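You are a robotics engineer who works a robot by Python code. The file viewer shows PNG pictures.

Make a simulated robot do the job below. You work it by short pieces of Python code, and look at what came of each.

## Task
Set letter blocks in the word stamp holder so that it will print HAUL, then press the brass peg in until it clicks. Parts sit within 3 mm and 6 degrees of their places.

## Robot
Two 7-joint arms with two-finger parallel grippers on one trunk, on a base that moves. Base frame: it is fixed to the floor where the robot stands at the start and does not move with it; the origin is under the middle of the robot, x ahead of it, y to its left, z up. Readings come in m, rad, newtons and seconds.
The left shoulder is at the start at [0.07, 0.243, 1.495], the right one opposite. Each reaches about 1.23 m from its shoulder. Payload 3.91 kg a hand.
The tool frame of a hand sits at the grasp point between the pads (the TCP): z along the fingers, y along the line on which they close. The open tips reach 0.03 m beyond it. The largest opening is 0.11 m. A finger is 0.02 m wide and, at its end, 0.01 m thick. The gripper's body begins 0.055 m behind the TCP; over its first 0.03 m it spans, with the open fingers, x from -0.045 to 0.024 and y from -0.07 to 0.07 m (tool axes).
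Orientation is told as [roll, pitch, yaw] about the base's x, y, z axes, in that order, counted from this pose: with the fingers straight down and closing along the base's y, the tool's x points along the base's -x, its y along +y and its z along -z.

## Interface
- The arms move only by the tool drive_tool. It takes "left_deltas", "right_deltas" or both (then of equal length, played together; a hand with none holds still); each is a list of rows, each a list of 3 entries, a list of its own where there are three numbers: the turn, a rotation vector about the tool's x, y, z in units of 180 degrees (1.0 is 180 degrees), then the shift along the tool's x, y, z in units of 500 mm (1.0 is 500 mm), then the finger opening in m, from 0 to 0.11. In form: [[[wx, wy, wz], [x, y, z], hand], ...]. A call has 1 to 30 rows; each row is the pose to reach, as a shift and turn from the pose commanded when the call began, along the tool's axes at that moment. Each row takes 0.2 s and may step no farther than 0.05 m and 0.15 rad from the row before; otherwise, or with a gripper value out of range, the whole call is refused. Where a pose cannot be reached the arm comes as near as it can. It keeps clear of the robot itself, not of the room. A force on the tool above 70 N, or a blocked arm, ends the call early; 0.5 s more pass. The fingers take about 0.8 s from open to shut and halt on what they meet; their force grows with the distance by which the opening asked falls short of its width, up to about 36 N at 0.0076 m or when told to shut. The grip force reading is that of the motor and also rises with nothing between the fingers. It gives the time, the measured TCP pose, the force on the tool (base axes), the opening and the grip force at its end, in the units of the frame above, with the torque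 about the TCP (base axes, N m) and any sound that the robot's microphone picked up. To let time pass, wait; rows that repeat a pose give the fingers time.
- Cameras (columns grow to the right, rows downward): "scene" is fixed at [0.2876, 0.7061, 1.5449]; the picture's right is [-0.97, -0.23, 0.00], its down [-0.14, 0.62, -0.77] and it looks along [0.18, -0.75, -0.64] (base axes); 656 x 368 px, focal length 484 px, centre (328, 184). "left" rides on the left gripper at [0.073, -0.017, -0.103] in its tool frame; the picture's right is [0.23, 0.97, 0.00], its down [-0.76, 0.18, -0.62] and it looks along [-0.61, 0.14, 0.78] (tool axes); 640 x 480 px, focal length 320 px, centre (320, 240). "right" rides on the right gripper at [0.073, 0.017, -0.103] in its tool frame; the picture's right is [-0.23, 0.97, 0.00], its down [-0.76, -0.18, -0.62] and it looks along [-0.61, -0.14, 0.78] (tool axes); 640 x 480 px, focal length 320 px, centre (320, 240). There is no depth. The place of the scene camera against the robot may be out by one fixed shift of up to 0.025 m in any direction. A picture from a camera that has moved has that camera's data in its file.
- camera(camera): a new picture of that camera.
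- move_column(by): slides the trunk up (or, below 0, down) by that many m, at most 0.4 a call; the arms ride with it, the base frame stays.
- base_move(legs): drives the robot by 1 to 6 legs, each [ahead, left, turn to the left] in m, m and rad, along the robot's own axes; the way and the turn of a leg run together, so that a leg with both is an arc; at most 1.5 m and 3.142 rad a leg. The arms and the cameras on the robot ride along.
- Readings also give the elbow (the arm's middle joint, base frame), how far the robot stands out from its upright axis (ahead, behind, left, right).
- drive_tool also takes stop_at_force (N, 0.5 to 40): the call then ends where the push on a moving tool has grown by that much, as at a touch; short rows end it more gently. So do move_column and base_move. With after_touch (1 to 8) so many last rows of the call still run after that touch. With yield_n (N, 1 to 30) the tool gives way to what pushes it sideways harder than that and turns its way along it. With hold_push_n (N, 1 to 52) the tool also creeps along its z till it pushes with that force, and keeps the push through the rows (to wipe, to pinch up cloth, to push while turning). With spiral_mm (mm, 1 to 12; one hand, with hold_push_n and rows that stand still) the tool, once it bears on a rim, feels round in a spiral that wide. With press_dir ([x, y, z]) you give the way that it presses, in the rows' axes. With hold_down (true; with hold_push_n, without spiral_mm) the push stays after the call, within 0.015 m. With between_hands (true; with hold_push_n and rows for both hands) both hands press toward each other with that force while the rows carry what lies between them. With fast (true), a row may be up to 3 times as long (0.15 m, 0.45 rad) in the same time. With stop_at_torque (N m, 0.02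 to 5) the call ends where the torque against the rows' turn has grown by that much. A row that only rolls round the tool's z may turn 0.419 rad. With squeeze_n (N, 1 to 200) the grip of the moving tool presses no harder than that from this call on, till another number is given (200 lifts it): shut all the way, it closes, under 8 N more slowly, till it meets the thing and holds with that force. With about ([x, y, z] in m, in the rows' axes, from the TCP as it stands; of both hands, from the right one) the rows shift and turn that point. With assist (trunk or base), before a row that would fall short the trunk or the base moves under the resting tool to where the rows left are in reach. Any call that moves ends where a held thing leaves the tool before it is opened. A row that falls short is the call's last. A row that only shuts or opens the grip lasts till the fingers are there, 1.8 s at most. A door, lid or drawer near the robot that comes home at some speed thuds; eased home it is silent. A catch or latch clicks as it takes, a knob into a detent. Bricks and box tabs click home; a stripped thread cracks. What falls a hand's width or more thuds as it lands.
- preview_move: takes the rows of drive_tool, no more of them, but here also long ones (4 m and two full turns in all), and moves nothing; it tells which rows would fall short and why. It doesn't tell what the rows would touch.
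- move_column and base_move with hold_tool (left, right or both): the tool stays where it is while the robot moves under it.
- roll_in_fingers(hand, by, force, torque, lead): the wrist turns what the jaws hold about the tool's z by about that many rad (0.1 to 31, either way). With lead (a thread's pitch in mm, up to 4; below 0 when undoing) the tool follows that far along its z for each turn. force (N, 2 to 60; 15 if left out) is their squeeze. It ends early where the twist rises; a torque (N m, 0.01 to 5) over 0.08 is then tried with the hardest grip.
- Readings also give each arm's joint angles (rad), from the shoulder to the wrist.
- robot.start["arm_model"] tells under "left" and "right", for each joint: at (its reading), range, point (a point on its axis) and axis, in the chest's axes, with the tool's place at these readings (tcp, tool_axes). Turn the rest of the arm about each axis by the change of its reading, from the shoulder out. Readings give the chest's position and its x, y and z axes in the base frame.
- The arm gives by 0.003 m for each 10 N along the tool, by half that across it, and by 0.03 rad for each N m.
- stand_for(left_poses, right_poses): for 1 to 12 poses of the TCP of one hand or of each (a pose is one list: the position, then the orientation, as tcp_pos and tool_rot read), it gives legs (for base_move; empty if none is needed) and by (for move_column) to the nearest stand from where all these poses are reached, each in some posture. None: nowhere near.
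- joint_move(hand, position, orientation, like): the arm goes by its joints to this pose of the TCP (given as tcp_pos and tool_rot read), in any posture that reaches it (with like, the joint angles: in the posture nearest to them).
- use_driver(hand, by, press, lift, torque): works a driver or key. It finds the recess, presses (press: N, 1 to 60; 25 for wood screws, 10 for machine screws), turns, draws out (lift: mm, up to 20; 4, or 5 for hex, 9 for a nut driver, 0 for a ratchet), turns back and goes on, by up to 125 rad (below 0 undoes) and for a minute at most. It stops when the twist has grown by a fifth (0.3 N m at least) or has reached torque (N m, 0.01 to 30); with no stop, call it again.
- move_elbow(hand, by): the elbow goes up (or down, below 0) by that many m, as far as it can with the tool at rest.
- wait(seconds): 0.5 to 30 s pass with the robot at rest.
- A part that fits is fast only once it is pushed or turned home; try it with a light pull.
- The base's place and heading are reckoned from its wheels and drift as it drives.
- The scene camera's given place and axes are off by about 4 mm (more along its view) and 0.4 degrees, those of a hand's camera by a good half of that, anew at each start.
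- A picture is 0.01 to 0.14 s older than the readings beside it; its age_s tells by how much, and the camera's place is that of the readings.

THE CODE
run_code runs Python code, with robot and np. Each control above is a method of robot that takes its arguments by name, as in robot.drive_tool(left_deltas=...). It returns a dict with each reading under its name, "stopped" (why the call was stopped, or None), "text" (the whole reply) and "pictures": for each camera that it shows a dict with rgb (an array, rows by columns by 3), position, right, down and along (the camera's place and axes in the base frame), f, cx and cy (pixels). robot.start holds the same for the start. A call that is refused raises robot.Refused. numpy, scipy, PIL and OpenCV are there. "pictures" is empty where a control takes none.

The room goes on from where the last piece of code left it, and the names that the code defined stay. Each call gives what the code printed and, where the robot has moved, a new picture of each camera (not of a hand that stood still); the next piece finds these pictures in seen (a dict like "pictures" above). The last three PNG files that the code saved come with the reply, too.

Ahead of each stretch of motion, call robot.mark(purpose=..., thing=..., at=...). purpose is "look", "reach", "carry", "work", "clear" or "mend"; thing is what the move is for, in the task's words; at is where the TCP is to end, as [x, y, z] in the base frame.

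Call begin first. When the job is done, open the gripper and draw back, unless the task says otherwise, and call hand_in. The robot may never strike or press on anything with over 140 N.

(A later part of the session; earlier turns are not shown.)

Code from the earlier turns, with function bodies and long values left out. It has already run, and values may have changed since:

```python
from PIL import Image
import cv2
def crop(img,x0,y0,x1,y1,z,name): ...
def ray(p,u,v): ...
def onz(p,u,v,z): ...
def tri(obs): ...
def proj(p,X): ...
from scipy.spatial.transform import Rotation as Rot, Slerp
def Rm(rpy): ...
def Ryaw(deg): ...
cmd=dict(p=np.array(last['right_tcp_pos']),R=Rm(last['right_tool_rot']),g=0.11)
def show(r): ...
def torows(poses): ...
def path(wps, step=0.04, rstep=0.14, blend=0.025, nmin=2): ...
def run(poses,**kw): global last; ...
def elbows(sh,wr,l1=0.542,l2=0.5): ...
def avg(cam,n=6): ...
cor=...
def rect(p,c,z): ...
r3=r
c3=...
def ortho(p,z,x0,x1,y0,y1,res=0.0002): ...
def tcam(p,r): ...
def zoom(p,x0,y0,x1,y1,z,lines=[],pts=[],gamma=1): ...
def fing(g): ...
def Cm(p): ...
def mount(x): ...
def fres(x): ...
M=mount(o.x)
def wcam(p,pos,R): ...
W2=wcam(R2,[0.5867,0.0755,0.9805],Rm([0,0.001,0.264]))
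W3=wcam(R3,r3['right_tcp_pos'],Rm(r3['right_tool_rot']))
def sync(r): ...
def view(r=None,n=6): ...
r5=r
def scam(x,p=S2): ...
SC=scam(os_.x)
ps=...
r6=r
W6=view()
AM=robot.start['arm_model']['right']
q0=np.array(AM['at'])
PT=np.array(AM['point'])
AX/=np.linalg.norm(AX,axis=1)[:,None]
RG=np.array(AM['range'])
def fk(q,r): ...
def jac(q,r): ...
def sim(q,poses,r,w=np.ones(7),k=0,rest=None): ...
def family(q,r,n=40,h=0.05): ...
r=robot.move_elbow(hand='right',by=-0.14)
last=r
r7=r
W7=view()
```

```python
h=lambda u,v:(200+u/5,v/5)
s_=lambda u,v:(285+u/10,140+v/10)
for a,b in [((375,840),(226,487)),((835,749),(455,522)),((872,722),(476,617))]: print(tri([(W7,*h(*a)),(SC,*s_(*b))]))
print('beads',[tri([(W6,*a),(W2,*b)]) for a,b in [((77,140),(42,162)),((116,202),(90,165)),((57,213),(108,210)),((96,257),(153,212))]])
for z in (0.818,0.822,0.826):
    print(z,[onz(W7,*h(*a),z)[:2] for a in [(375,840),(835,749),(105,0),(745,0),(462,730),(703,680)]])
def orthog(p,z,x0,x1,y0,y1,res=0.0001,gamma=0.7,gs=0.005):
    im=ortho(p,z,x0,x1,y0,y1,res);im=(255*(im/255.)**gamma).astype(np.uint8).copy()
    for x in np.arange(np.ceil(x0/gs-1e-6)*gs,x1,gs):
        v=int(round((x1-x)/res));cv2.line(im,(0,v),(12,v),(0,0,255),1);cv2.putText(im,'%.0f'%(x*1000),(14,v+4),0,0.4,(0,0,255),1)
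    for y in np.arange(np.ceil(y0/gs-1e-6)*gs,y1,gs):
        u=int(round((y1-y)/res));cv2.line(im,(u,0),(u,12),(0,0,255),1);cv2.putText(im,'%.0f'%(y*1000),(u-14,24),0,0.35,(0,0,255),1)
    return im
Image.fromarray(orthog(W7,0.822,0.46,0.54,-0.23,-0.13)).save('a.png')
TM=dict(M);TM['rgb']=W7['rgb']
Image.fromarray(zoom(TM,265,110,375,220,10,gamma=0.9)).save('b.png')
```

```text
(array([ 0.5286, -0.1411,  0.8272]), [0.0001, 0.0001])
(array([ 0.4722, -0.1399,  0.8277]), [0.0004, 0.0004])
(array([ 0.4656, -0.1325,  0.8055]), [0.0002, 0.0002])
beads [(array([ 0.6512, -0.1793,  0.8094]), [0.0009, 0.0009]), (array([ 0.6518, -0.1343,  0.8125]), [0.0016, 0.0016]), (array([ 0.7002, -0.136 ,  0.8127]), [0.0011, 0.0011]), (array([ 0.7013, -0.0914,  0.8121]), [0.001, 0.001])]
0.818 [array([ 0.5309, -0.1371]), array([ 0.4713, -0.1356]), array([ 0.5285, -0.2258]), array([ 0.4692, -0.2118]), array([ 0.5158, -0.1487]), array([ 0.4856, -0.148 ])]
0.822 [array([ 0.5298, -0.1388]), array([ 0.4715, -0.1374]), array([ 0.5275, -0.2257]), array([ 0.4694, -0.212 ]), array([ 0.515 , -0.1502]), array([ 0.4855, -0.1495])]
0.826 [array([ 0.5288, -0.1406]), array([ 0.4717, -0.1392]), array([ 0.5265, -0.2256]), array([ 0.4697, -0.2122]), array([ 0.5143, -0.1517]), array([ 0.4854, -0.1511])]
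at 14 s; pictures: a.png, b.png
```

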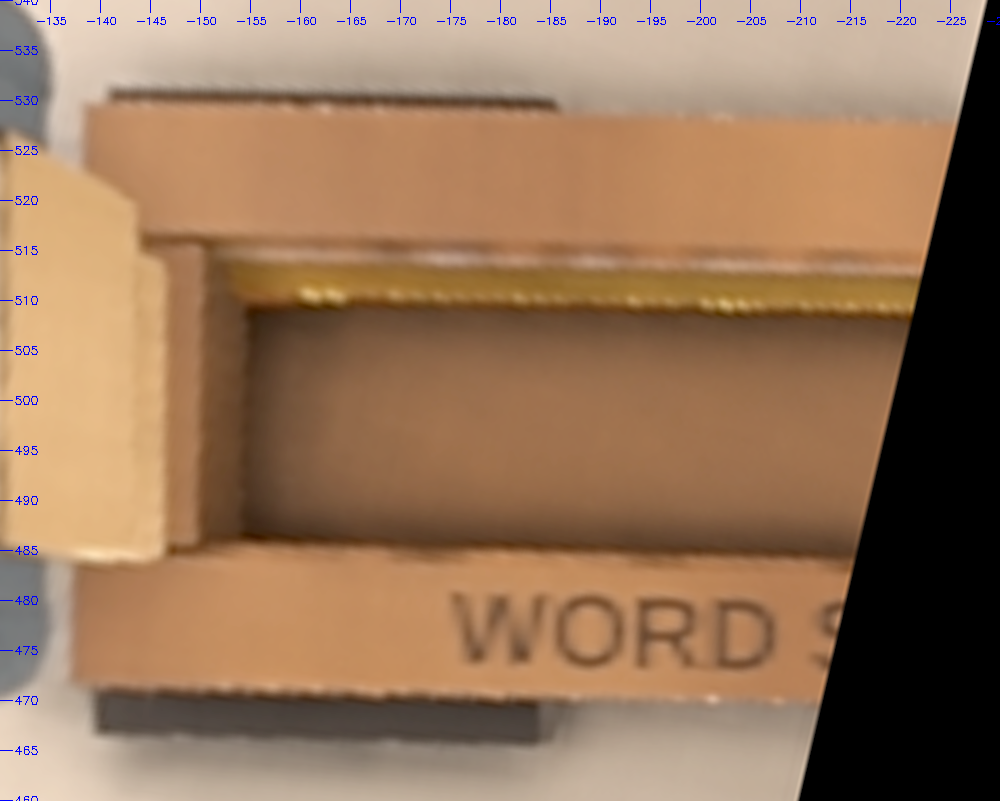

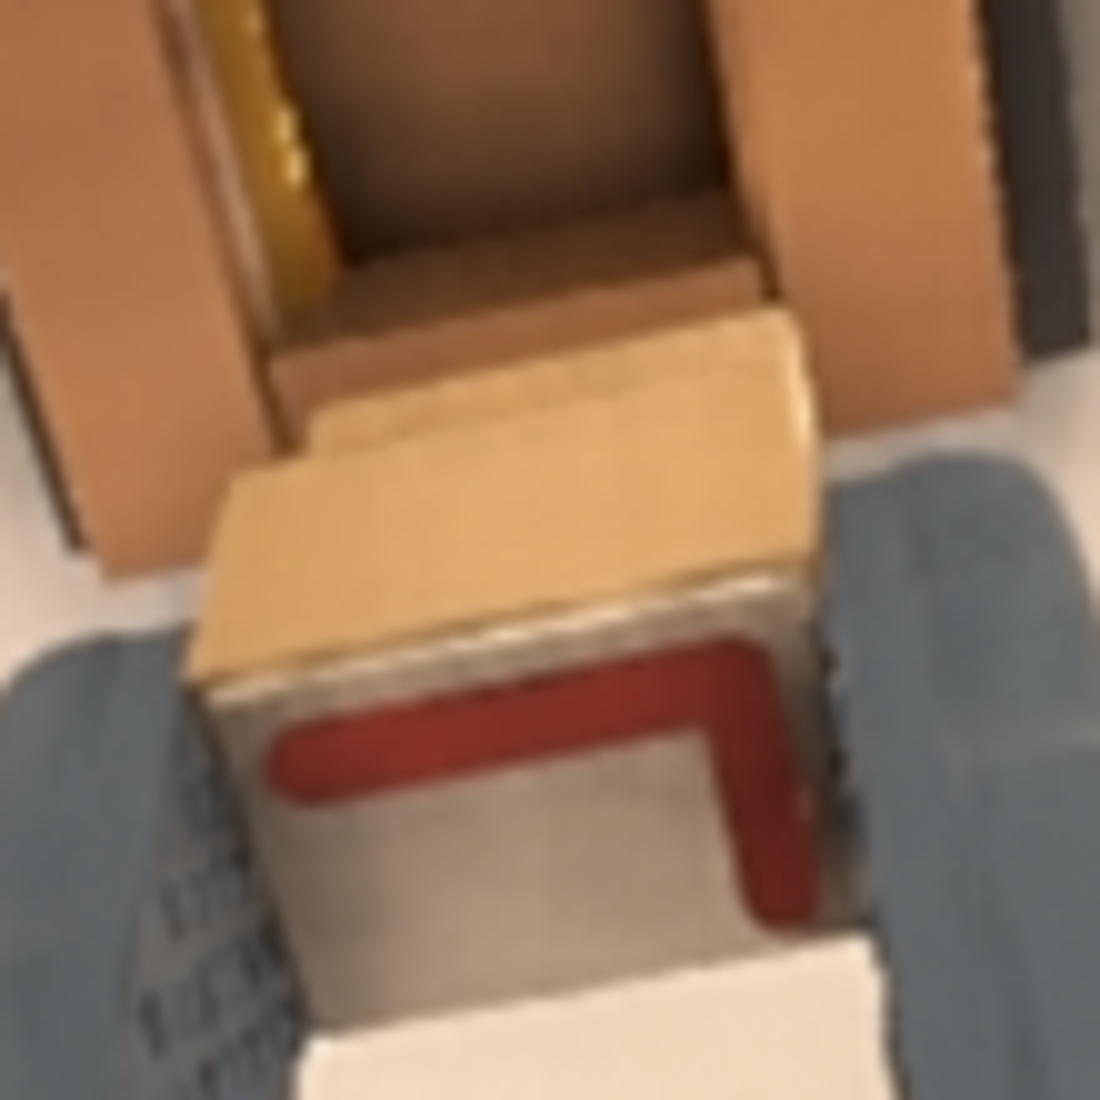

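```python
tb=lambda u,v:(265+u/10,110+v/10)
for z in (0.021,0.022,0.023):
    X,m,l,a=rect(M,[tb(190,680),tb(818,556),tb(882,935),tb(310,1040)],z);print(z,m,l,a,X[:,0],onz(M,*tb(792,305),z+0.028),onz(M,*tb(315,410),z+0.028))
def check(ps,r=None):
    r=r or last;o=sim(r['right_joint angles'],ps,r);E=np.array([e for q,e in o]);Q=np.array([q for q,e in o])
    print('elbow y range',E[:,1].min().round(3),E[:,1].max().round(3),'end',E[-1],'q',Q[-1].round(2),'margin',np.minimum(Q-RG[:,0],RG[:,1]-Q).min(0).round(2))
    assert E[:,1].min()>-0.33
    return ps
sync(r7)
robot.mark(purpose='carry',thing='letter block L',at=[0.4996,-0.1625,0.862])
r=run(check(path([([0.4996,-0.1628,0.882],Ryaw(88.45),0)],step=0.012)));r8=r
W8=view()
Image.fromarray(zoom(W8,200,0,400,220,5,gamma=0.7)).save('a.png')
```

```text
0.021 [0.0014 0.0003 0.021 ] [0.0272 0.0189 0.0268 0.019 ] [  90.9048 -178.6176  -89.2796    0.1666] [ 0.0111  0.0107 -0.0082 -0.0079] [0.0104 0.0144 0.049 ] [ 0.0105 -0.0096  0.049 ]
0.022 [0.0009 0.0001 0.022 ] [0.0275 0.0191 0.0271 0.0192] [  90.9048 -178.6176  -89.2796    0.1666] [ 0.0107  0.0102 -0.0089 -0.0085] [0.01   0.0144 0.05  ] [ 0.0101 -0.0098  0.05  ]
0.023 [ 0.0003 -0.      0.023 ] [0.0277 0.0192 0.0273 0.0193] [  90.9048 -178.6176  -89.2796    0.1666] [ 0.0102  0.0097 -0.0095 -0.0092] [0.0096 0.0144 0.051 ] [ 0.0097 -0.01    0.051 ]
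elbow y range -0.197 -0.196 end [ 0.0066 -0.1964  0.9922] q [-0.    0.38 -0.01  1.82  0.39 -1.8  -1.45] margin [1.15 0.78 2.55 0.66 2.47 0.17 1.55]
t 15.6 pos [0.5007, -0.1634, 0.8805] rot [-0.11  0.11 88.35] F [-1.0, -0.2, 0.4] T [0.01, -0.02, -0.02] open 0.0273 grip 21.3 stop None
  > right joints allow a turn about the tool's z of: [1.92, -2.094]
  > stops so far: 1
at 16 s; pictures: scene, right, a.png
```

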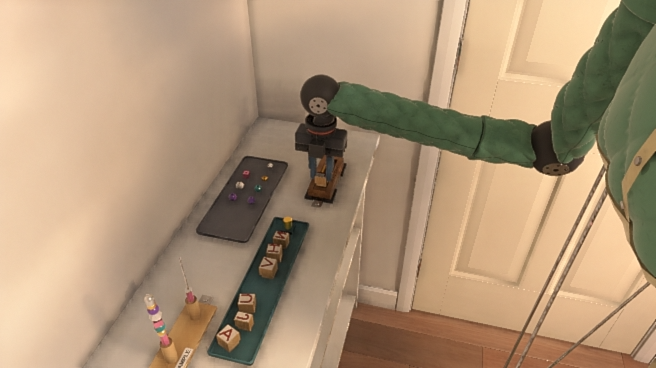

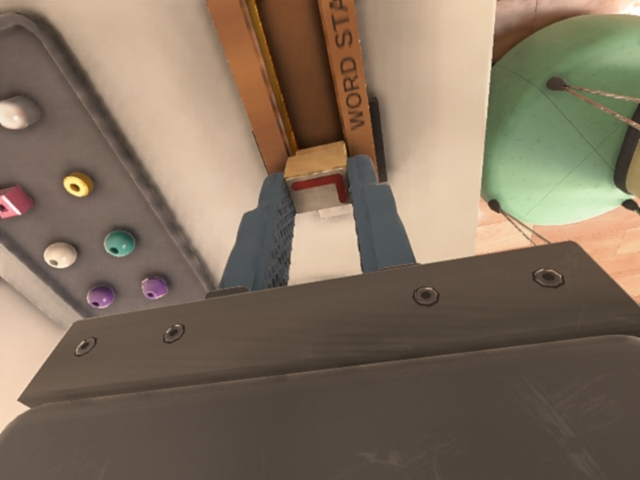

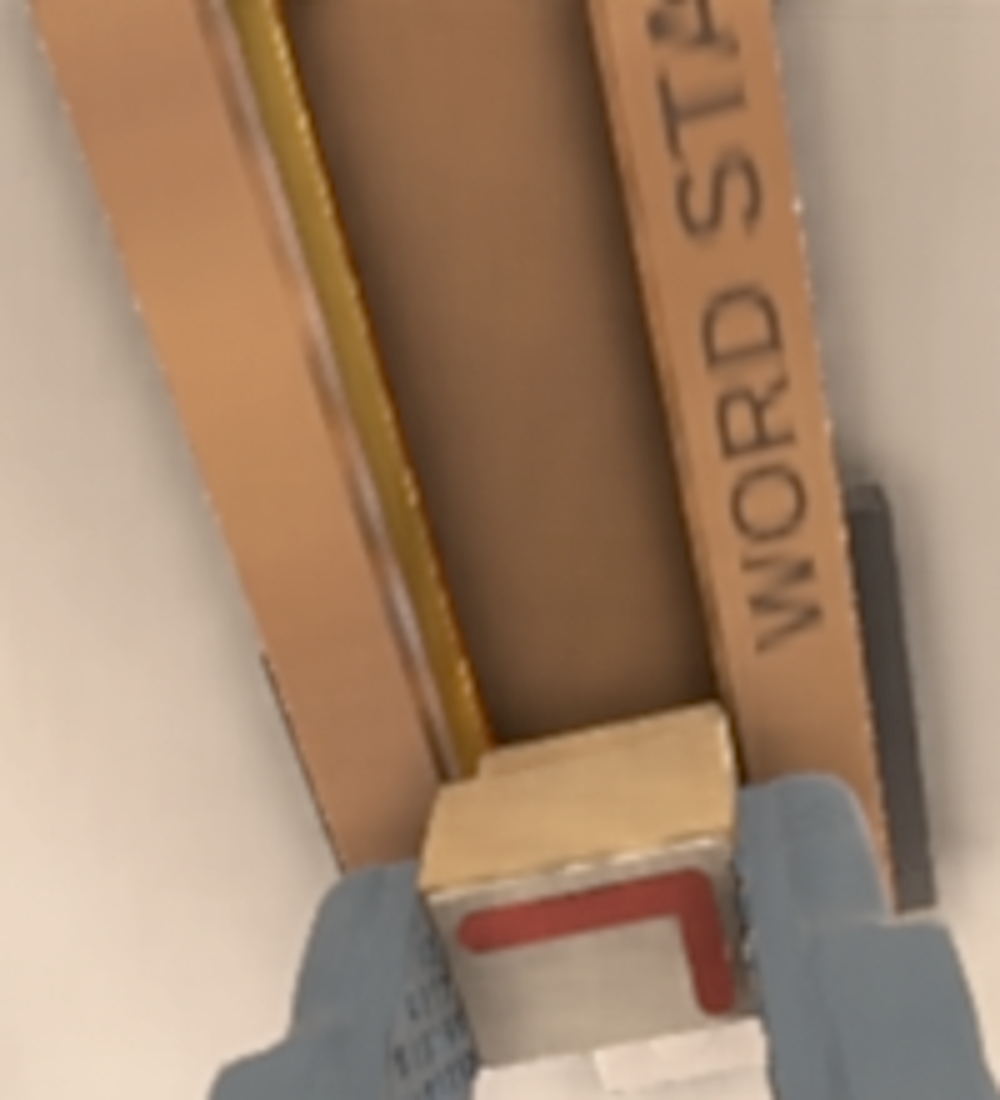

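```python
for z in (0.824,0.826,0.828):
    print(z,'W8',[onz(W8,*h(*a),z)[:2] for a in [(343,868),(888,900),(30,0),(772,0),(758,651)]],'W7',onz(W7,*h(703,439),z)[:2])
Image.fromarray(np.vstack([orthog(W,0.826,0.465,0.535,-0.24,-0.13) for W in (W7,W8)])).save('a.png')
```

```text
0.824 W8 [array([ 0.5302, -0.1629]), array([ 0.4732, -0.1439]), array([ 0.5276, -0.2408]), array([ 0.4703, -0.2256]), array([ 0.4816, -0.1748])] W7 [ 0.4805 -0.1761]
0.826 W8 [array([ 0.5296, -0.1637]), array([ 0.4733, -0.1451]), array([ 0.527 , -0.2407]), array([ 0.4705, -0.2257]), array([ 0.4816, -0.1755])] W7 [ 0.4805 -0.1766]
0.828 W8 [array([ 0.529 , -0.1646]), array([ 0.4734, -0.1462]), array([ 0.5264, -0.2406]), array([ 0.4706, -0.2258]), array([ 0.4816, -0.1762])] W7 [ 0.4805 -0.1771]
at 16 s; pictures: a.png
```

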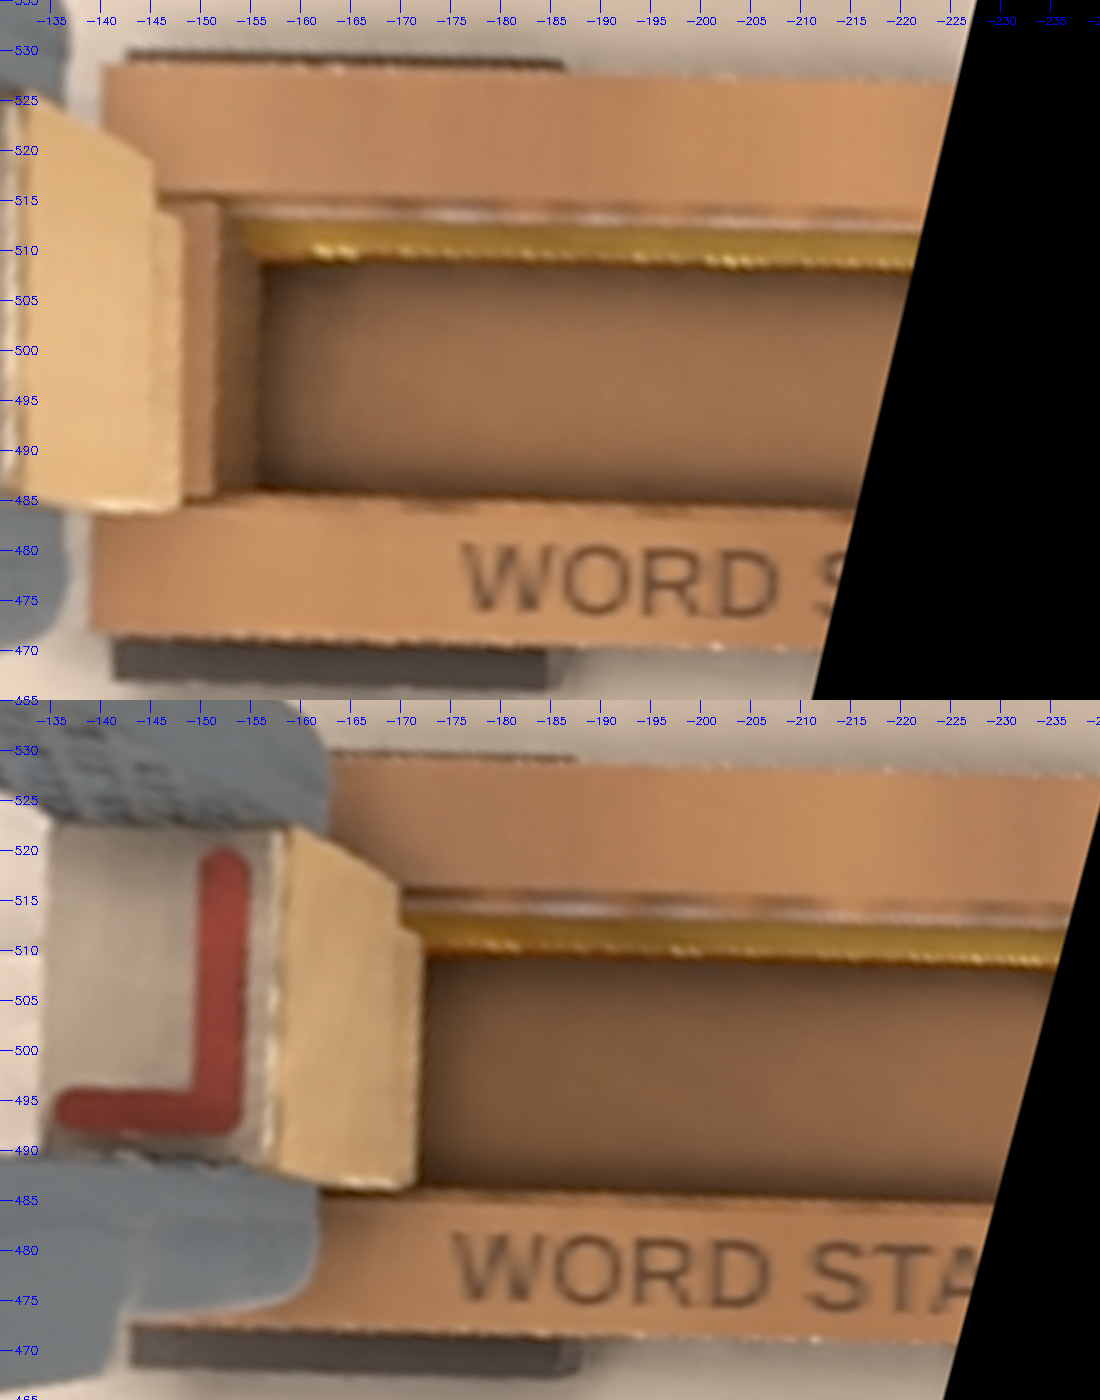

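```python
sync(r8)
robot.mark(purpose='carry',thing='letter block L',at=[0.5013,-0.160,0.862])
RH=Ryaw(88.15)
r=run(check(path([([0.5013,-0.1617,0.877],RH,0),([0.5013,-0.1613,0.857],RH,0)],step=0.003)),stop_at_force=4);r9=r
W9=view()
Image.fromarray(zoom(W9,200,0,400,220,5,gamma=0.7)).save('a.png')
```

```text
elbow y range -0.199 -0.195 end [ 0.0052 -0.1949  0.9891] q [-0.    0.37 -0.02  1.78  0.38 -1.76 -1.44] margin [1.15 0.77 2.54 0.7  2.48 0.21 1.56]
t 17.3 pos [0.5011, -0.1622, 0.8711] rot [ 0.23 -0.29 88.29] F [0.7, 0.7, -0.1] T [0.03, 0.01, -0.05] open 0.0273 grip 20.9 stop stopped in row 6 (right hand): the force on the tool changed by as much as was asked; the commanded pose now lies on the row's line, as far along as the tool got
  > right joints allow a turn about the tool's z of: [1.92, -2.094]
  > stops so far: 1
  > stopped in row 6 (right hand): the force on the tool changed by as much as was asked; the commanded pose now lies on the row's line, as far along as the tool got
at 17 s; pictures: scene, right, a.png
```

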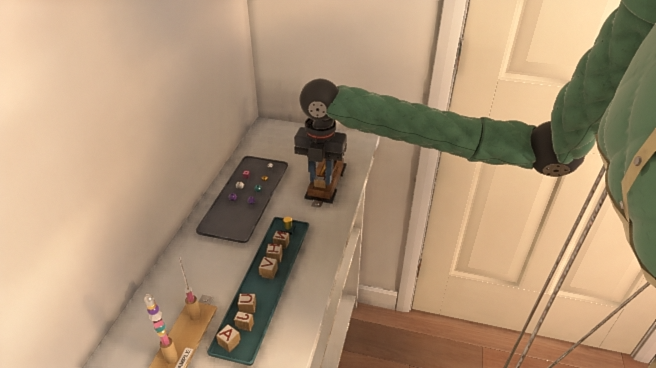

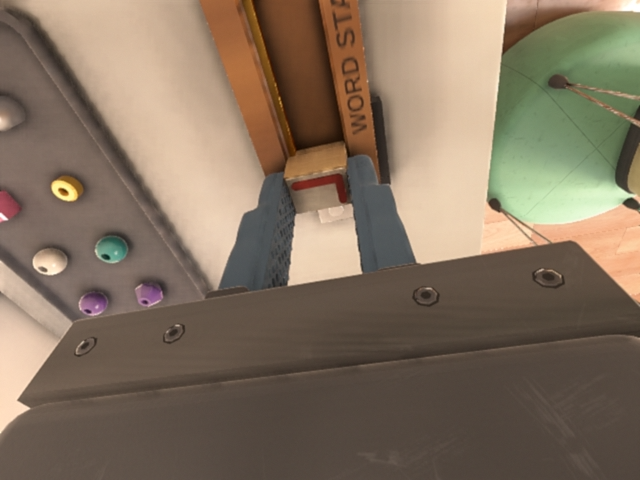

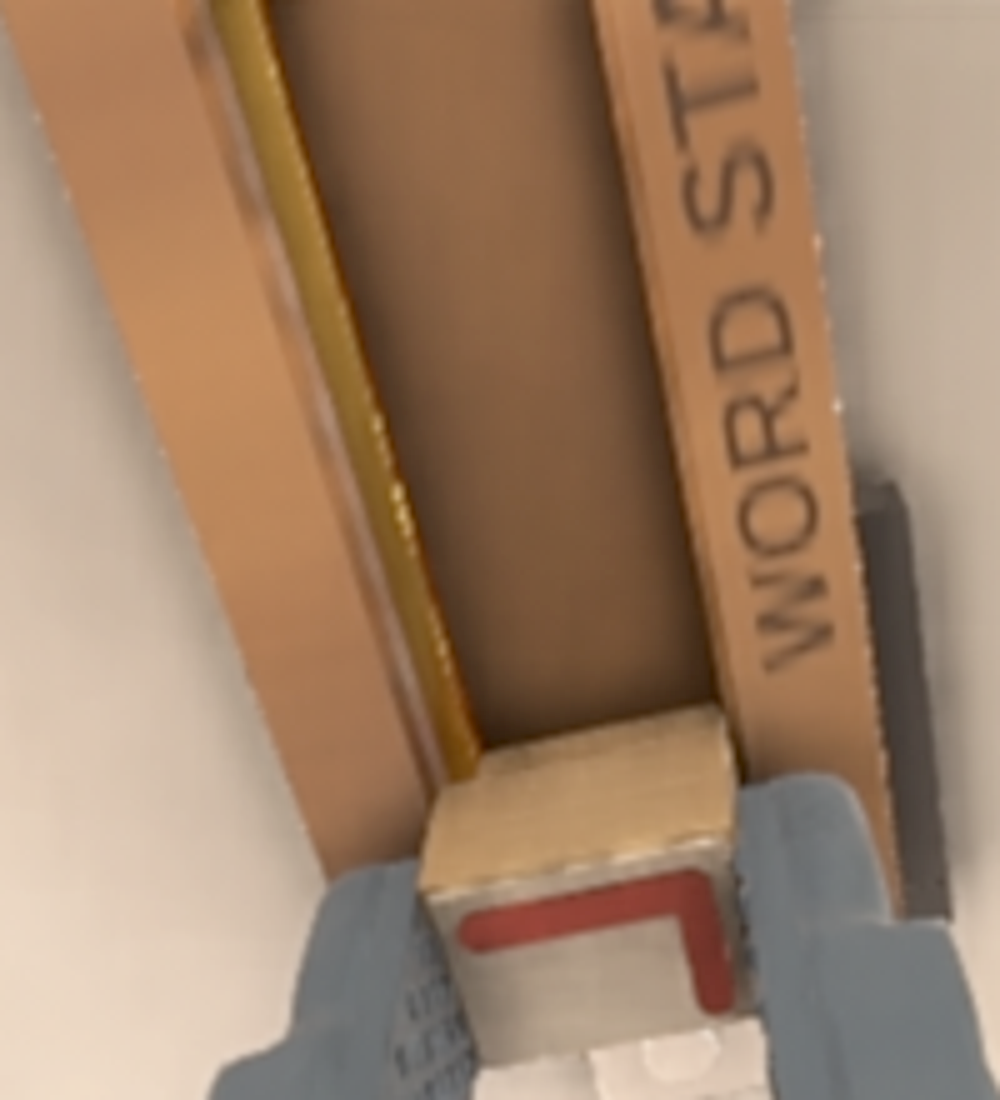

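```python
from scipy.ndimage import map_coordinates, gaussian_filter1d
def prof(W,z,y0,y1,ang=-1.9,xc=0.501,yc=-0.163):
    a=np.radians(ang);ex=np.array([np.cos(a),np.sin(a),0]);ey=np.array([-np.sin(a),np.cos(a),0])
    s=np.arange(-0.036,0.036,0.00005);t=np.linspace(y0-yc,y1-yc,60)
    X=np.array([xc,yc,z])+s[:,None,None]*ex+t[None,:,None]*ey
    uv=proj(W,X)-0.5
    return s,np.stack([map_coordinates(W['rgb'][...,c].astype(float),[uv[...,1],uv[...,0]],order=3).mean(1) for c in range(3)],-1)
def edges(W,z,y0,y1):
    s,I=prof(W,z,y0,y1);g=gaussian_filter1d(I[:,2],4,order=1)
    a=s[np.argmin(np.where(s<-0.022,g,0))];b=s[np.argmax(np.where(s>0.022,g,0))]
    return round((a+b)/2*1000,2),round((b-a)*1000,2)
for W in (W6,W7,W8,W9): print([ (edges(W,z,-0.19,-0.2),edges(W,z,-0.2,-0.209)) for z in (0.822,0.826)])
import matplotlib;matplotlib.use('Agg');import matplotlib.pyplot as plt
plt.figure(figsize=(13,6))
for W in (W7,W8,W9):
    s,I=prof(W,0.824,-0.175,-0.205);plt.plot(s*1000,I.mean(1))
plt.grid();plt.xticks(np.arange(-36,37,2));plt.savefig('a.png')
Image.fromarray(np.hstack([zoom(W,270,115,365,185,8,gamma=0.6) for W in (W8,W9)])).save('b.png')
```

```text
[((np.float64(2.63), np.float64(55.15)), (np.float64(2.6), np.float64(55.0))), ((np.float64(2.23), np.float64(54.05)), (np.float64(2.23), np.float64(53.85)))]
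[((np.float64(0.88), np.float64(55.15)), (np.float64(-0.42), np.float64(57.55))), ((np.float64(0.45), np.float64(54.0)), (np.float64(0.48), np.float64(53.75)))]
[((np.float64(0.7), np.float64(57.8)), (np.float64(2.08), np.float64(55.35))), ((np.float64(1.48), np.float64(53.95)), (np.float64(1.55), np.float64(54.0)))]
[((np.float64(0.28), np.float64(57.85)), (np.float64(0.25), np.float64(58.1))), ((np.float64(-0.15), np.float64(56.3)), (np.float64(-0.2), np.float64(56.6)))]
Traceback (most recent call last):
  File "code26", line 14, in <module>
    import matplotlib;matplotlib.use('Agg');import matplotlib.pyplot as plt
    ^^^^^^^^^^^^^^^^^
ModuleNotFoundError: No module named 'matplotlib'
at 17 s; pictures: none, as the robot has not moved
```

```python
def edges(W,z,y0,y1):
    s,I=prof(W,z,y0,y1);g=gaussian_filter1d(I[:,0]-I[:,2],4,order=1)
    a=s[np.argmax(np.where(s<-0.022,g,0))];b=s[np.argmin(np.where(s>0.022,g,0))]
    return float(round((a+b)/2*1000,2)),float(round((b-a)*1000,2))
for W in (W6,W7,W8,W9): print([ (edges(W,z,-0.19,-0.2),edges(W,z,-0.2,-0.209)) for z in (0.822,0.826)])
def plot(curves,name):
    im=np.full((560,1440,3),255,np.uint8)
    for k in range(-36,37,2): cv2.line(im,((k+36)*20,0),((k+36)*20,540),(220,220,220),1);cv2.putText(im,str(k),((k+36)*20-10,555),0,0.4,(0,0,0),1)
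    for (s,v),c in zip(curves,[(255,0,0),(0,160,0),(0,0,255),(0,0,0)]):
        cv2.polylines(im,[np.stack([(s*1000+36)*20,540-v*2.5],1).astype(np.int32)],False,c,1)
    Image.fromarray(im).save(name)
plot([(lambda s,I:(s,I.mean(1)))(*prof(W,0.824,-0.175,-0.205)) for W in (W7,W8,W9)],'a.png')
Image.fromarray(np.hstack([zoom(W,270,115,365,185,8,gamma=0.6) for W in (W8,W9)])).save('b.png')
```

```text
[((1.1, 58.5), (1.23, 58.45)), ((0.73, 57.25), (0.88, 57.15))]
[((-0.65, 58.3), (-0.57, 58.25)), ((-1.02, 57.05), (-0.95, 57.0))]
[((0.4, 58.5), (0.5, 58.5)), ((-0.05, 57.1), (0.05, 57.0))]
[((0.05, 58.5), (0.08, 58.55)), ((-0.37, 56.95), (-0.35, 57.0))]
at 17 s; pictures: a.png, b.png
```

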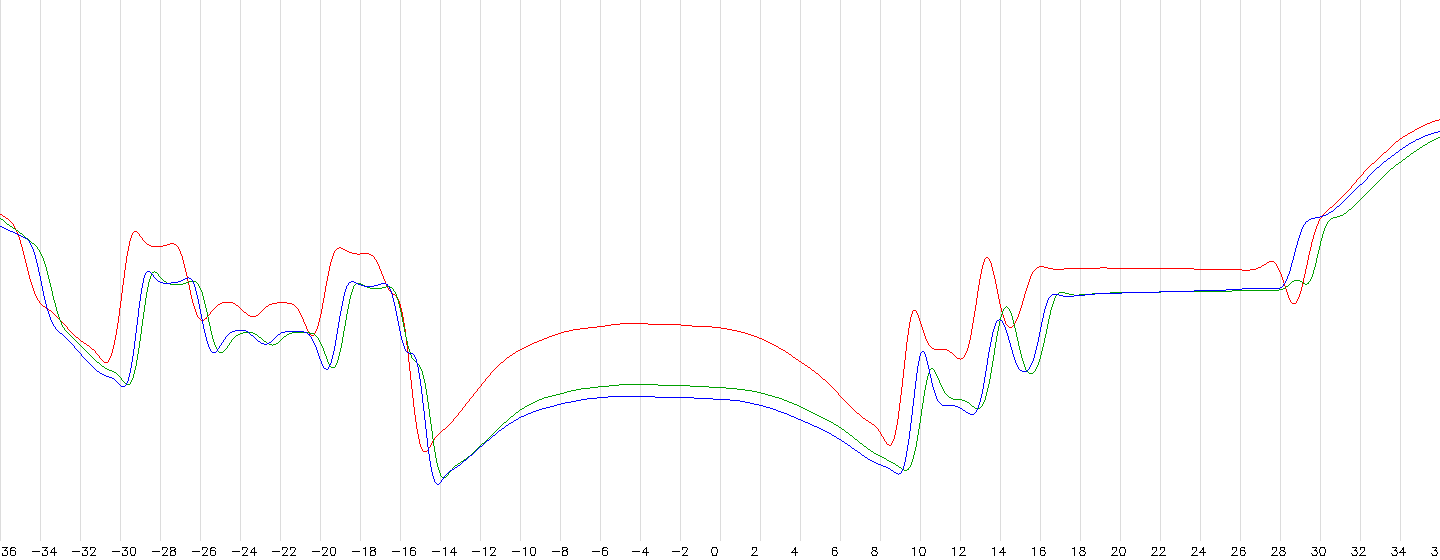

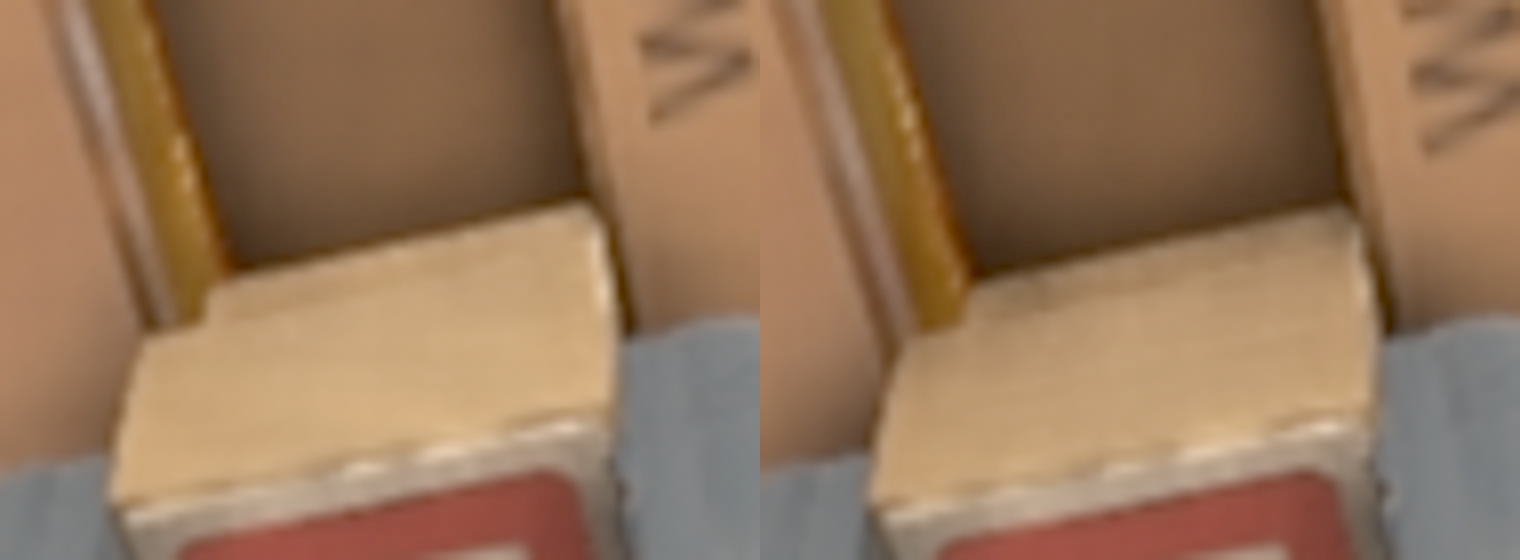

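```python
sync(r9)
r=run(check(path([(cmd['p']+[0.0001,0,-0.014],cmd['R'],0)],step=0.003)),stop_at_force=6);r10=r
W10=view()
print(edges(W10,0.826,-0.19,-0.2))
Image.fromarray(np.hstack([zoom(W,270,115,365,185,8,gamma=0.6) for W in (W9,W10)])).save('b.png')
```

```text
elbow y range -0.198 -0.197 end [ 0.0058 -0.1966  0.9898] q [-0.    0.37 -0.02  1.78  0.39 -1.76 -1.45] margin [1.15 0.78 2.54 0.71 2.47 0.23 1.56]
t 18.8 pos [0.5013, -0.1611, 0.8662] rot [ 0.23 -0.17 88.29] F [0.4, -1.1, 0.6] T [-0.07, 0.01, 0.0] open 0.0273 grip 20.9 stop stopped in row 5 (right hand): the force on the tool changed by as much as was asked; the commanded pose now lies on the row's line, as far along as the tool got
  > right joints allow a turn about the tool's z of: [1.92, -2.094]
  > stops so far: 1
  > stopped in row 5 (right hand): the force on the tool changed by as much as was asked; the commanded pose now lies on the row's line, as far along as the tool got
(-0.15, 57.1)
at 19 s; pictures: scene, right, b.png
```

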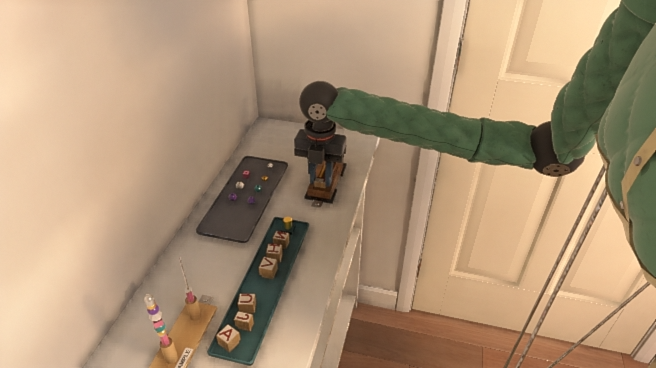

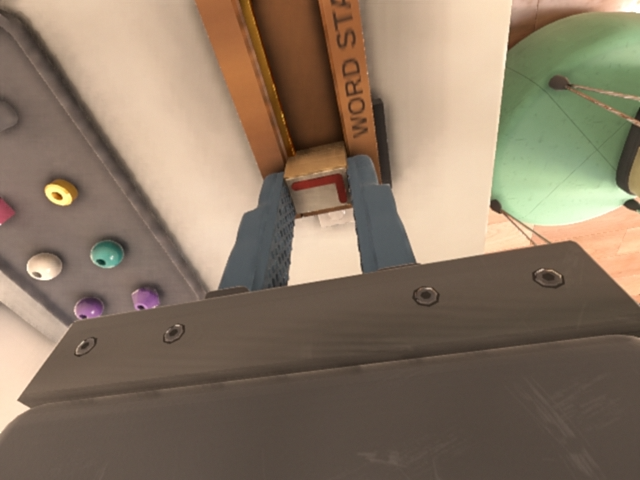

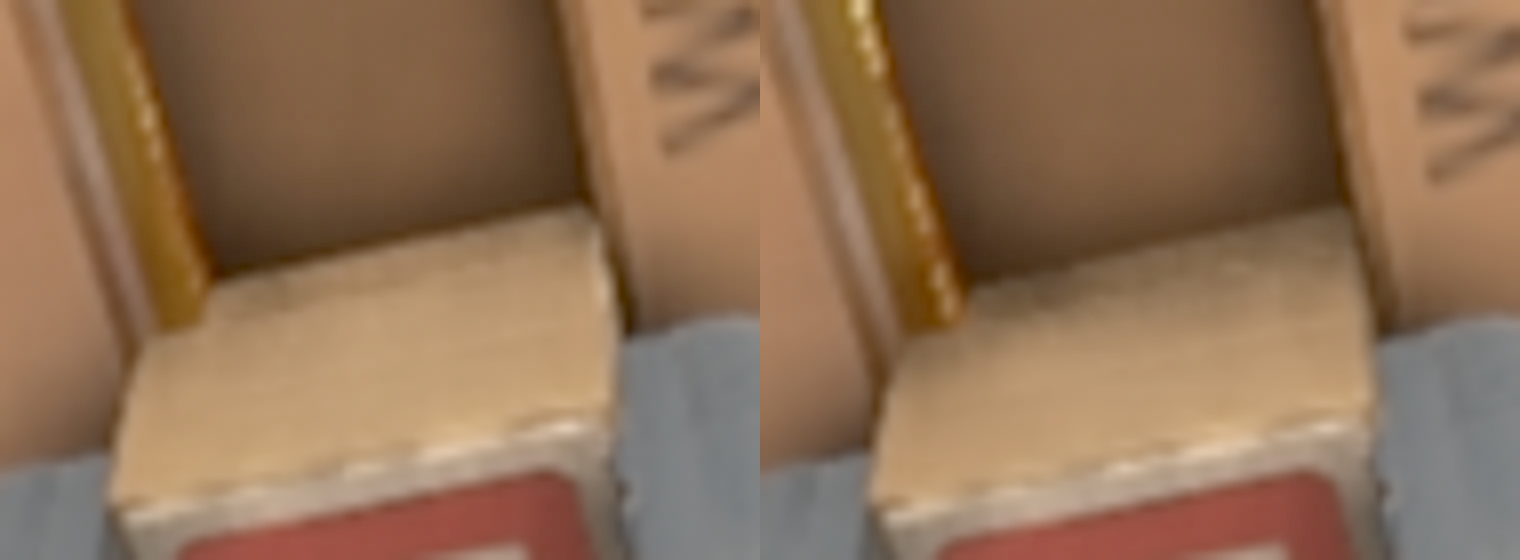

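```python
sync(r10)
EY=np.array([np.sin(np.radians(1.85)),np.cos(np.radians(1.85)),0]);EX=np.array([EY[1],-EY[0],0])
r=run(check(path([(cmd['p']+EY*0.005,cmd['R'],0)],step=0.0012)),stop_at_force=4);r11=r
W11=view()
print(edges(W11,0.826,-0.19,-0.2))
Image.fromarray(np.hstack([zoom(W,270,90,385,235,6,gamma=0.6) for W in (W10,W11)])).save('b.png')
```

```text
elbow y range -0.199 -0.196 end [ 0.0076 -0.1964  0.9897] q [ 0.    0.37 -0.03  1.8   0.39 -1.78 -1.43] margin [1.15 0.78 2.54 0.72 2.47 0.23 1.57]
t 20.0 pos [0.5015, -0.1609, 0.8663] rot [ 0.11  0.   88.46] F [0.3, -2.4, -0.2] T [-0.11, 0.01, 0.01] open 0.0273 grip 20.7 stop stopped in row 3 (right hand): the force on the tool changed by as much as was asked; the commanded pose now lies on the row's line, as far along as the tool got
  > right joints allow a turn about the tool's z of: [1.92, -2.094]
  > stops so far: 1
  > stopped in row 3 (right hand): the force on the tool changed by as much as was asked; the commanded pose now lies on the row's line, as far along as the tool got
(0.33, 57.15)
at 20 s; pictures: scene, b.png
```

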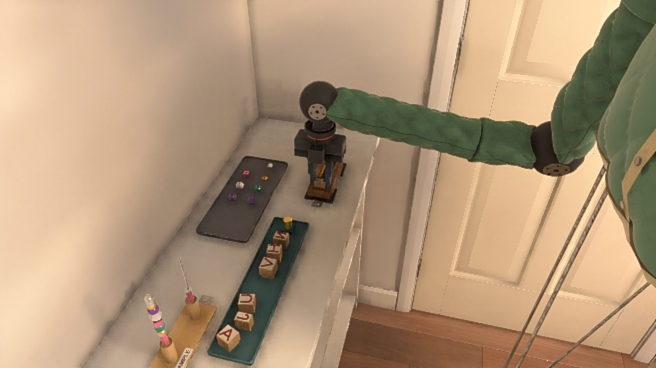

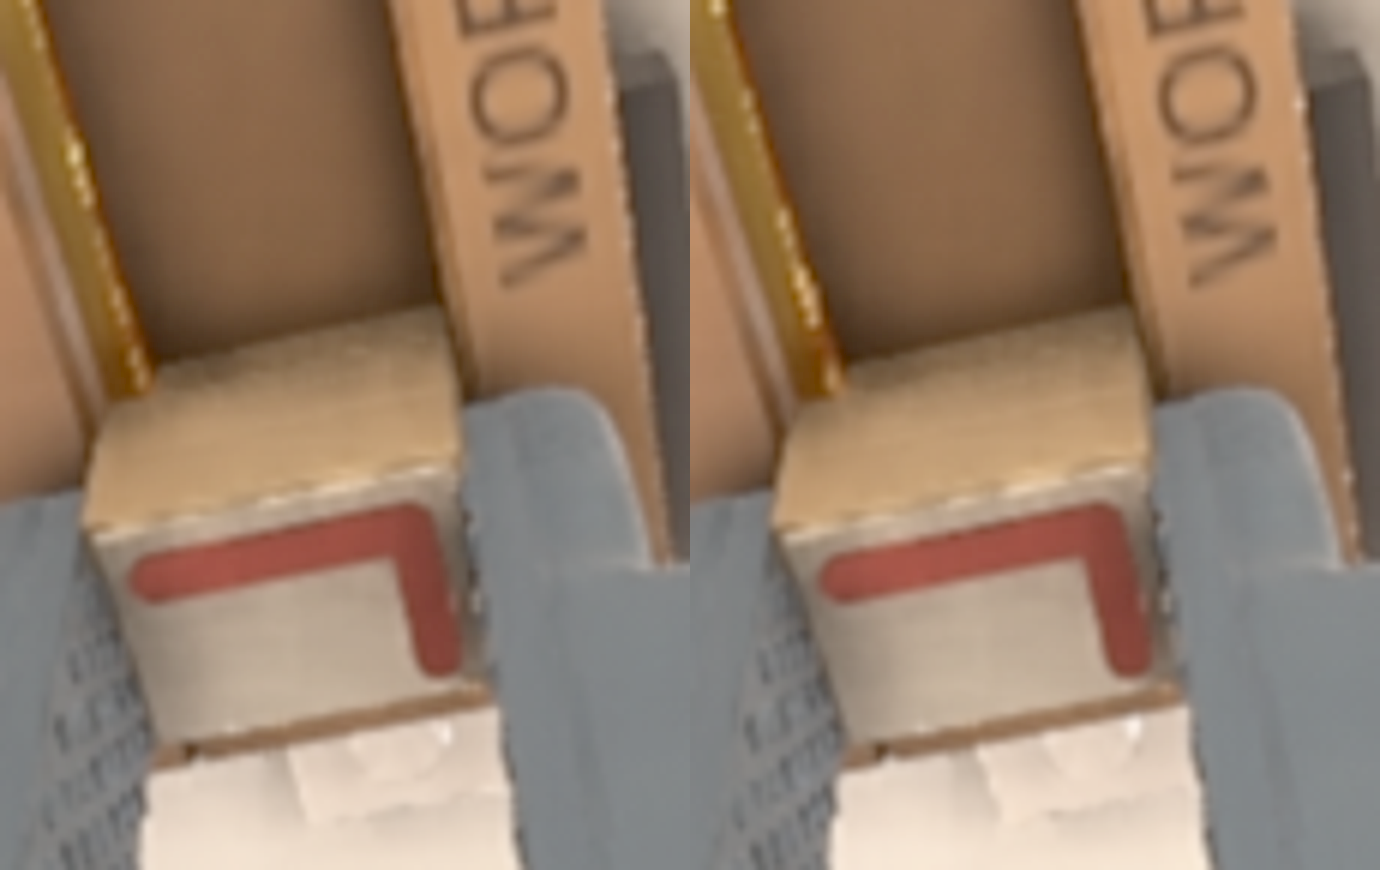

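```python
def hc(X): 
    d=np.array(X)-[0.501,-0.163,0];return np.round([d@EX*1000,d@EY*1000],1)
k=lambda u,v:(270+(u-690)/6,90+v/6)
print('outer end',hc(onz(W11,*k(860,769),0.826)),hc(onz(W11,*k(1180,703),0.826)),'W',hc(onz(W11,*k(1191,289),0.826)))
print('W7 outer end',hc(onz(W7,*h(375,840),0.826)),hc(onz(W7,*h(835,749),0.826)),'inner',hc(onz(W7,*h(462,730),0.826)),hc(onz(W7,*h(703,680),0.826)),'W',hc(onz(W7,*h(703,439),0.826)))
for z in (0.843,0.844): print('block',[hc(onz(W11,*a,z)) for a in [tb(190,680),tb(818,556),tb(882,935),tb(310,1040)]],hc(onz(W11,*tb(792,305),z-0.028)))
for W,c in ((W3,c3['U']),(W2,cor['U']),(W2,cor['A']),(W3,[(430+u/6,30+v/6) for u,v in [(830,165),(1177,213),(960,570),(637,545)]]),(W2,cor['H']),(W3,[(20+u/6,110+v/6) for u,v in [(732,388),(950,283),(1141,521),(935,617)]])):
    print(rect(W,c,0.830)[1:])
```

```text
outer end [17.7 25.2] [-11.6  24.6] W [-18.5 -11.9]
W7 outer end [27.1 23.3] [-30.   22.8] inner [13.  11.7] [-15.9  11.4] W [-20.1 -14.2]
block [array([14.2, -7.9]), array([-13.5,  -7.5]), array([-13.1,  11.7]), array([14.2, 11.5])] [-14.   -7.4]
block [array([14. , -8.3]), array([-13.5,  -8. ]), array([-13.2,  11.1]), array([13.9, 10.9])] [-14.   -7.8]
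(array([0.5574, 0.1976, 0.83  ]), array([0.0235, 0.0263, 0.0239, 0.0269]), array([ 101.0979,   10.81  ,  -77.5735, -170.0826]))
(array([0.5572, 0.1969, 0.83  ]), array([0.0237, 0.0278, 0.0229, 0.0279]), array([ 102.6053,   11.5849,  -77.3001, -166.8102]))
(array([0.5628, 0.2735, 0.83  ]), array([0.0265, 0.0278, 0.0266, 0.0274]), array([  65.8304,  -21.8986, -115.0517,  157.9552]))
(array([0.5623, 0.2748, 0.83  ]), array([0.0276, 0.0268, 0.0278, 0.0279]), array([  65.3861,  -22.6885, -112.1949,  156.7767]))
(array([0.5465, 0.0638, 0.83  ]), array([0.0263, 0.0276, 0.0268, 0.028 ]), array([  96.6894,    7.0371,  -82.3055, -173.9649]))
(array([0.5465, 0.0639, 0.83  ]), array([0.0257, 0.0276, 0.0262, 0.0283]), array([  96.1495,    7.5468,  -82.1138, -173.4934]))
at 20 s; pictures: none, as the robot has not moved
```

```python
sync(r11)
robot.mark(purpose='clear',thing='letter block L',at=(cmd['p']+[0,0,0.025]).tolist())
p0=cmd['p'].copy();R_=cmd['R'].copy()
r=run([(p0,R_,0.036),(p0+[0,0,0.004],R_,0.036),(p0+[0,0,0.014],R_,0.036),(p0+[0,0,0.027],R_,0.036)]);r12=r
W12=view()
Image.fromarray(zoom(W12,250,60,400,200,7,gamma=0.7)).save('a.png')
ps=check(path([([0.507,-0.12,0.912],Ryaw(89),0.036),([0.553,0.165,0.905],Ryaw(100),0.036),([0.5573,0.1972,0.882],Ryaw(101.5),0.036)],step=0.04))
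print(len(ps),robot.preview_move(right_deltas=torows(ps))['text'])
```

```text
t 22.4 pos [0.5016, -0.1624, 0.8923] rot [ 0.11  0.   88.46] F [0.2, -0.6, -0.1] T [-0.02, 0.0, -0.03] open 0.0361 grip 0.1 stop None
  > right joints allow a turn about the tool's z of: [2.094, -2.094]
  > stops so far: 1
elbow y range -0.198 -0.024 end [ 0.1191 -0.0236  0.9729] q [ 0.22  0.07 -0.46  1.68  0.17 -1.84 -1.29] margin [1.17 0.48 2.11 0.64 2.47 0.11 1.59]
11 every row is in reach
at 22 s; pictures: scene, right, a.png
```

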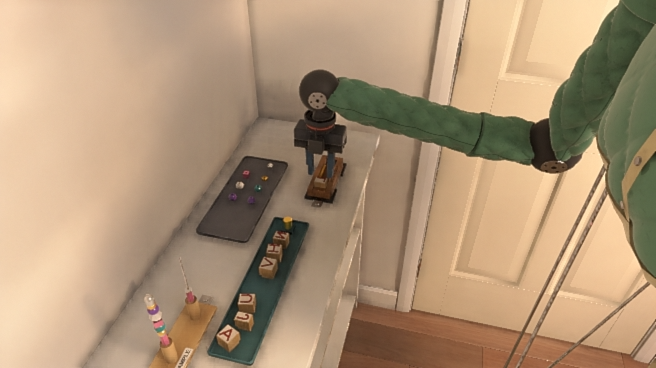

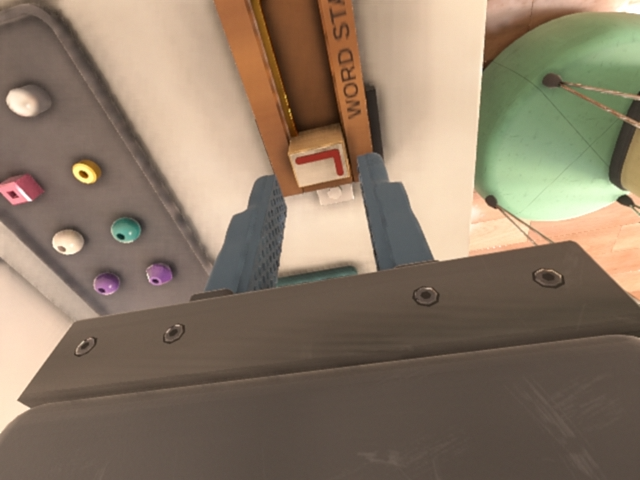

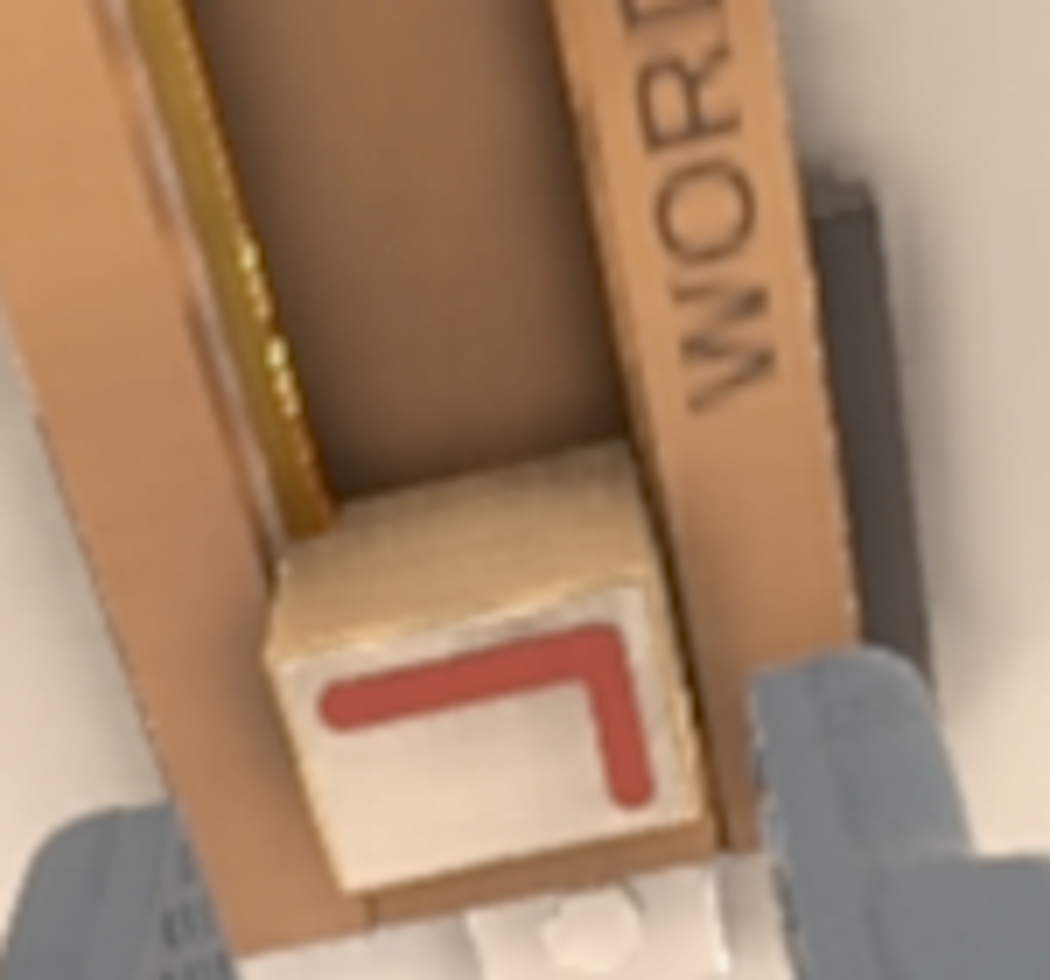

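```python
k=lambda u,v:(250+u/7,60+v/7)
cL=[k(265,657),k(662,565),k(703,817),k(341,893)]
for z in (0.841,0.843): print(z,[hc(onz(W12,*a,z)) for a in cL],hc(onz(W12,*k(628,437),z-0.028)))
print('outer',hc(onz(W12,*k(235,958),0.826)),hc(onz(W12,*k(758,848),0.826)),'W',hc(onz(W12,*k(690,412),0.826)),edges(W12,0.826,-0.19,-0.2))
b1=onz(W3,487,223,0.808);b2=onz(W2,586,181,0.808);print(b1,b2,onz(SC,194,314,0.808),onz(SC,170,357,0.808))
for z in (0.93,0.95,0.97): print(z,onz(SC,180,257.5,z),onz(SC,149,295,z))
```

```text
0.841 [array([15.2, -8.4]), array([-14. ,  -8.8]), array([-13.6,  11.2]), array([14.9, 11.5])] [-12.9  -8.6]
0.843 [array([14.8, -9.2]), array([-14. ,  -9.6]), array([-13.6,  10.2]), array([14.5, 10.4])] [-12.9  -9.3]
outer [28.6 23.6] [-17.4  23. ] W [-17.9 -13.8] (0.83, 56.95)
[0.6474 0.2416 0.808 ] [0.6519 0.3314 0.808 ] [0.6492 0.236  0.808 ] [0.6517 0.3267 0.808 ]
0.93 [0.6647 0.2096 0.93  ] [0.677  0.2954 0.93  ]
0.95 [0.6527 0.2256 0.95  ] [0.6646 0.3086 0.95  ]
0.97 [0.6407 0.2416 0.97  ] [0.6523 0.3219 0.97  ]
at 22 s; pictures: none, as the robot has not moved
```

```python
robot.mark(purpose='reach',thing='letter block U',at=[0.5573,0.1972,0.851])
r=run(ps);r13=r;print(r['right_elbow'],r['right_joint angles'])
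W13=view()
Image.fromarray(zoom(W13,250,90,400,230,7,gamma=1)).save('a.png')
```

```text
t 25.1 pos [0.5575, 0.197, 0.8842] rot [ -0.34   0.11 101.24] F [-0.8, 0.1, 0.2] T [0.01, 0.02, 0.02] open 0.0361 grip 0.1 stop None
  > right joints allow a turn about the tool's z of: [0.873, -2.443]
  > stops so far: 1
[0.1104, -0.0255, 0.9761] [0.201, 0.086, -0.457, 1.719, 0.168, -1.847, -1.286]
at 25 s; pictures: scene, right, a.png
```

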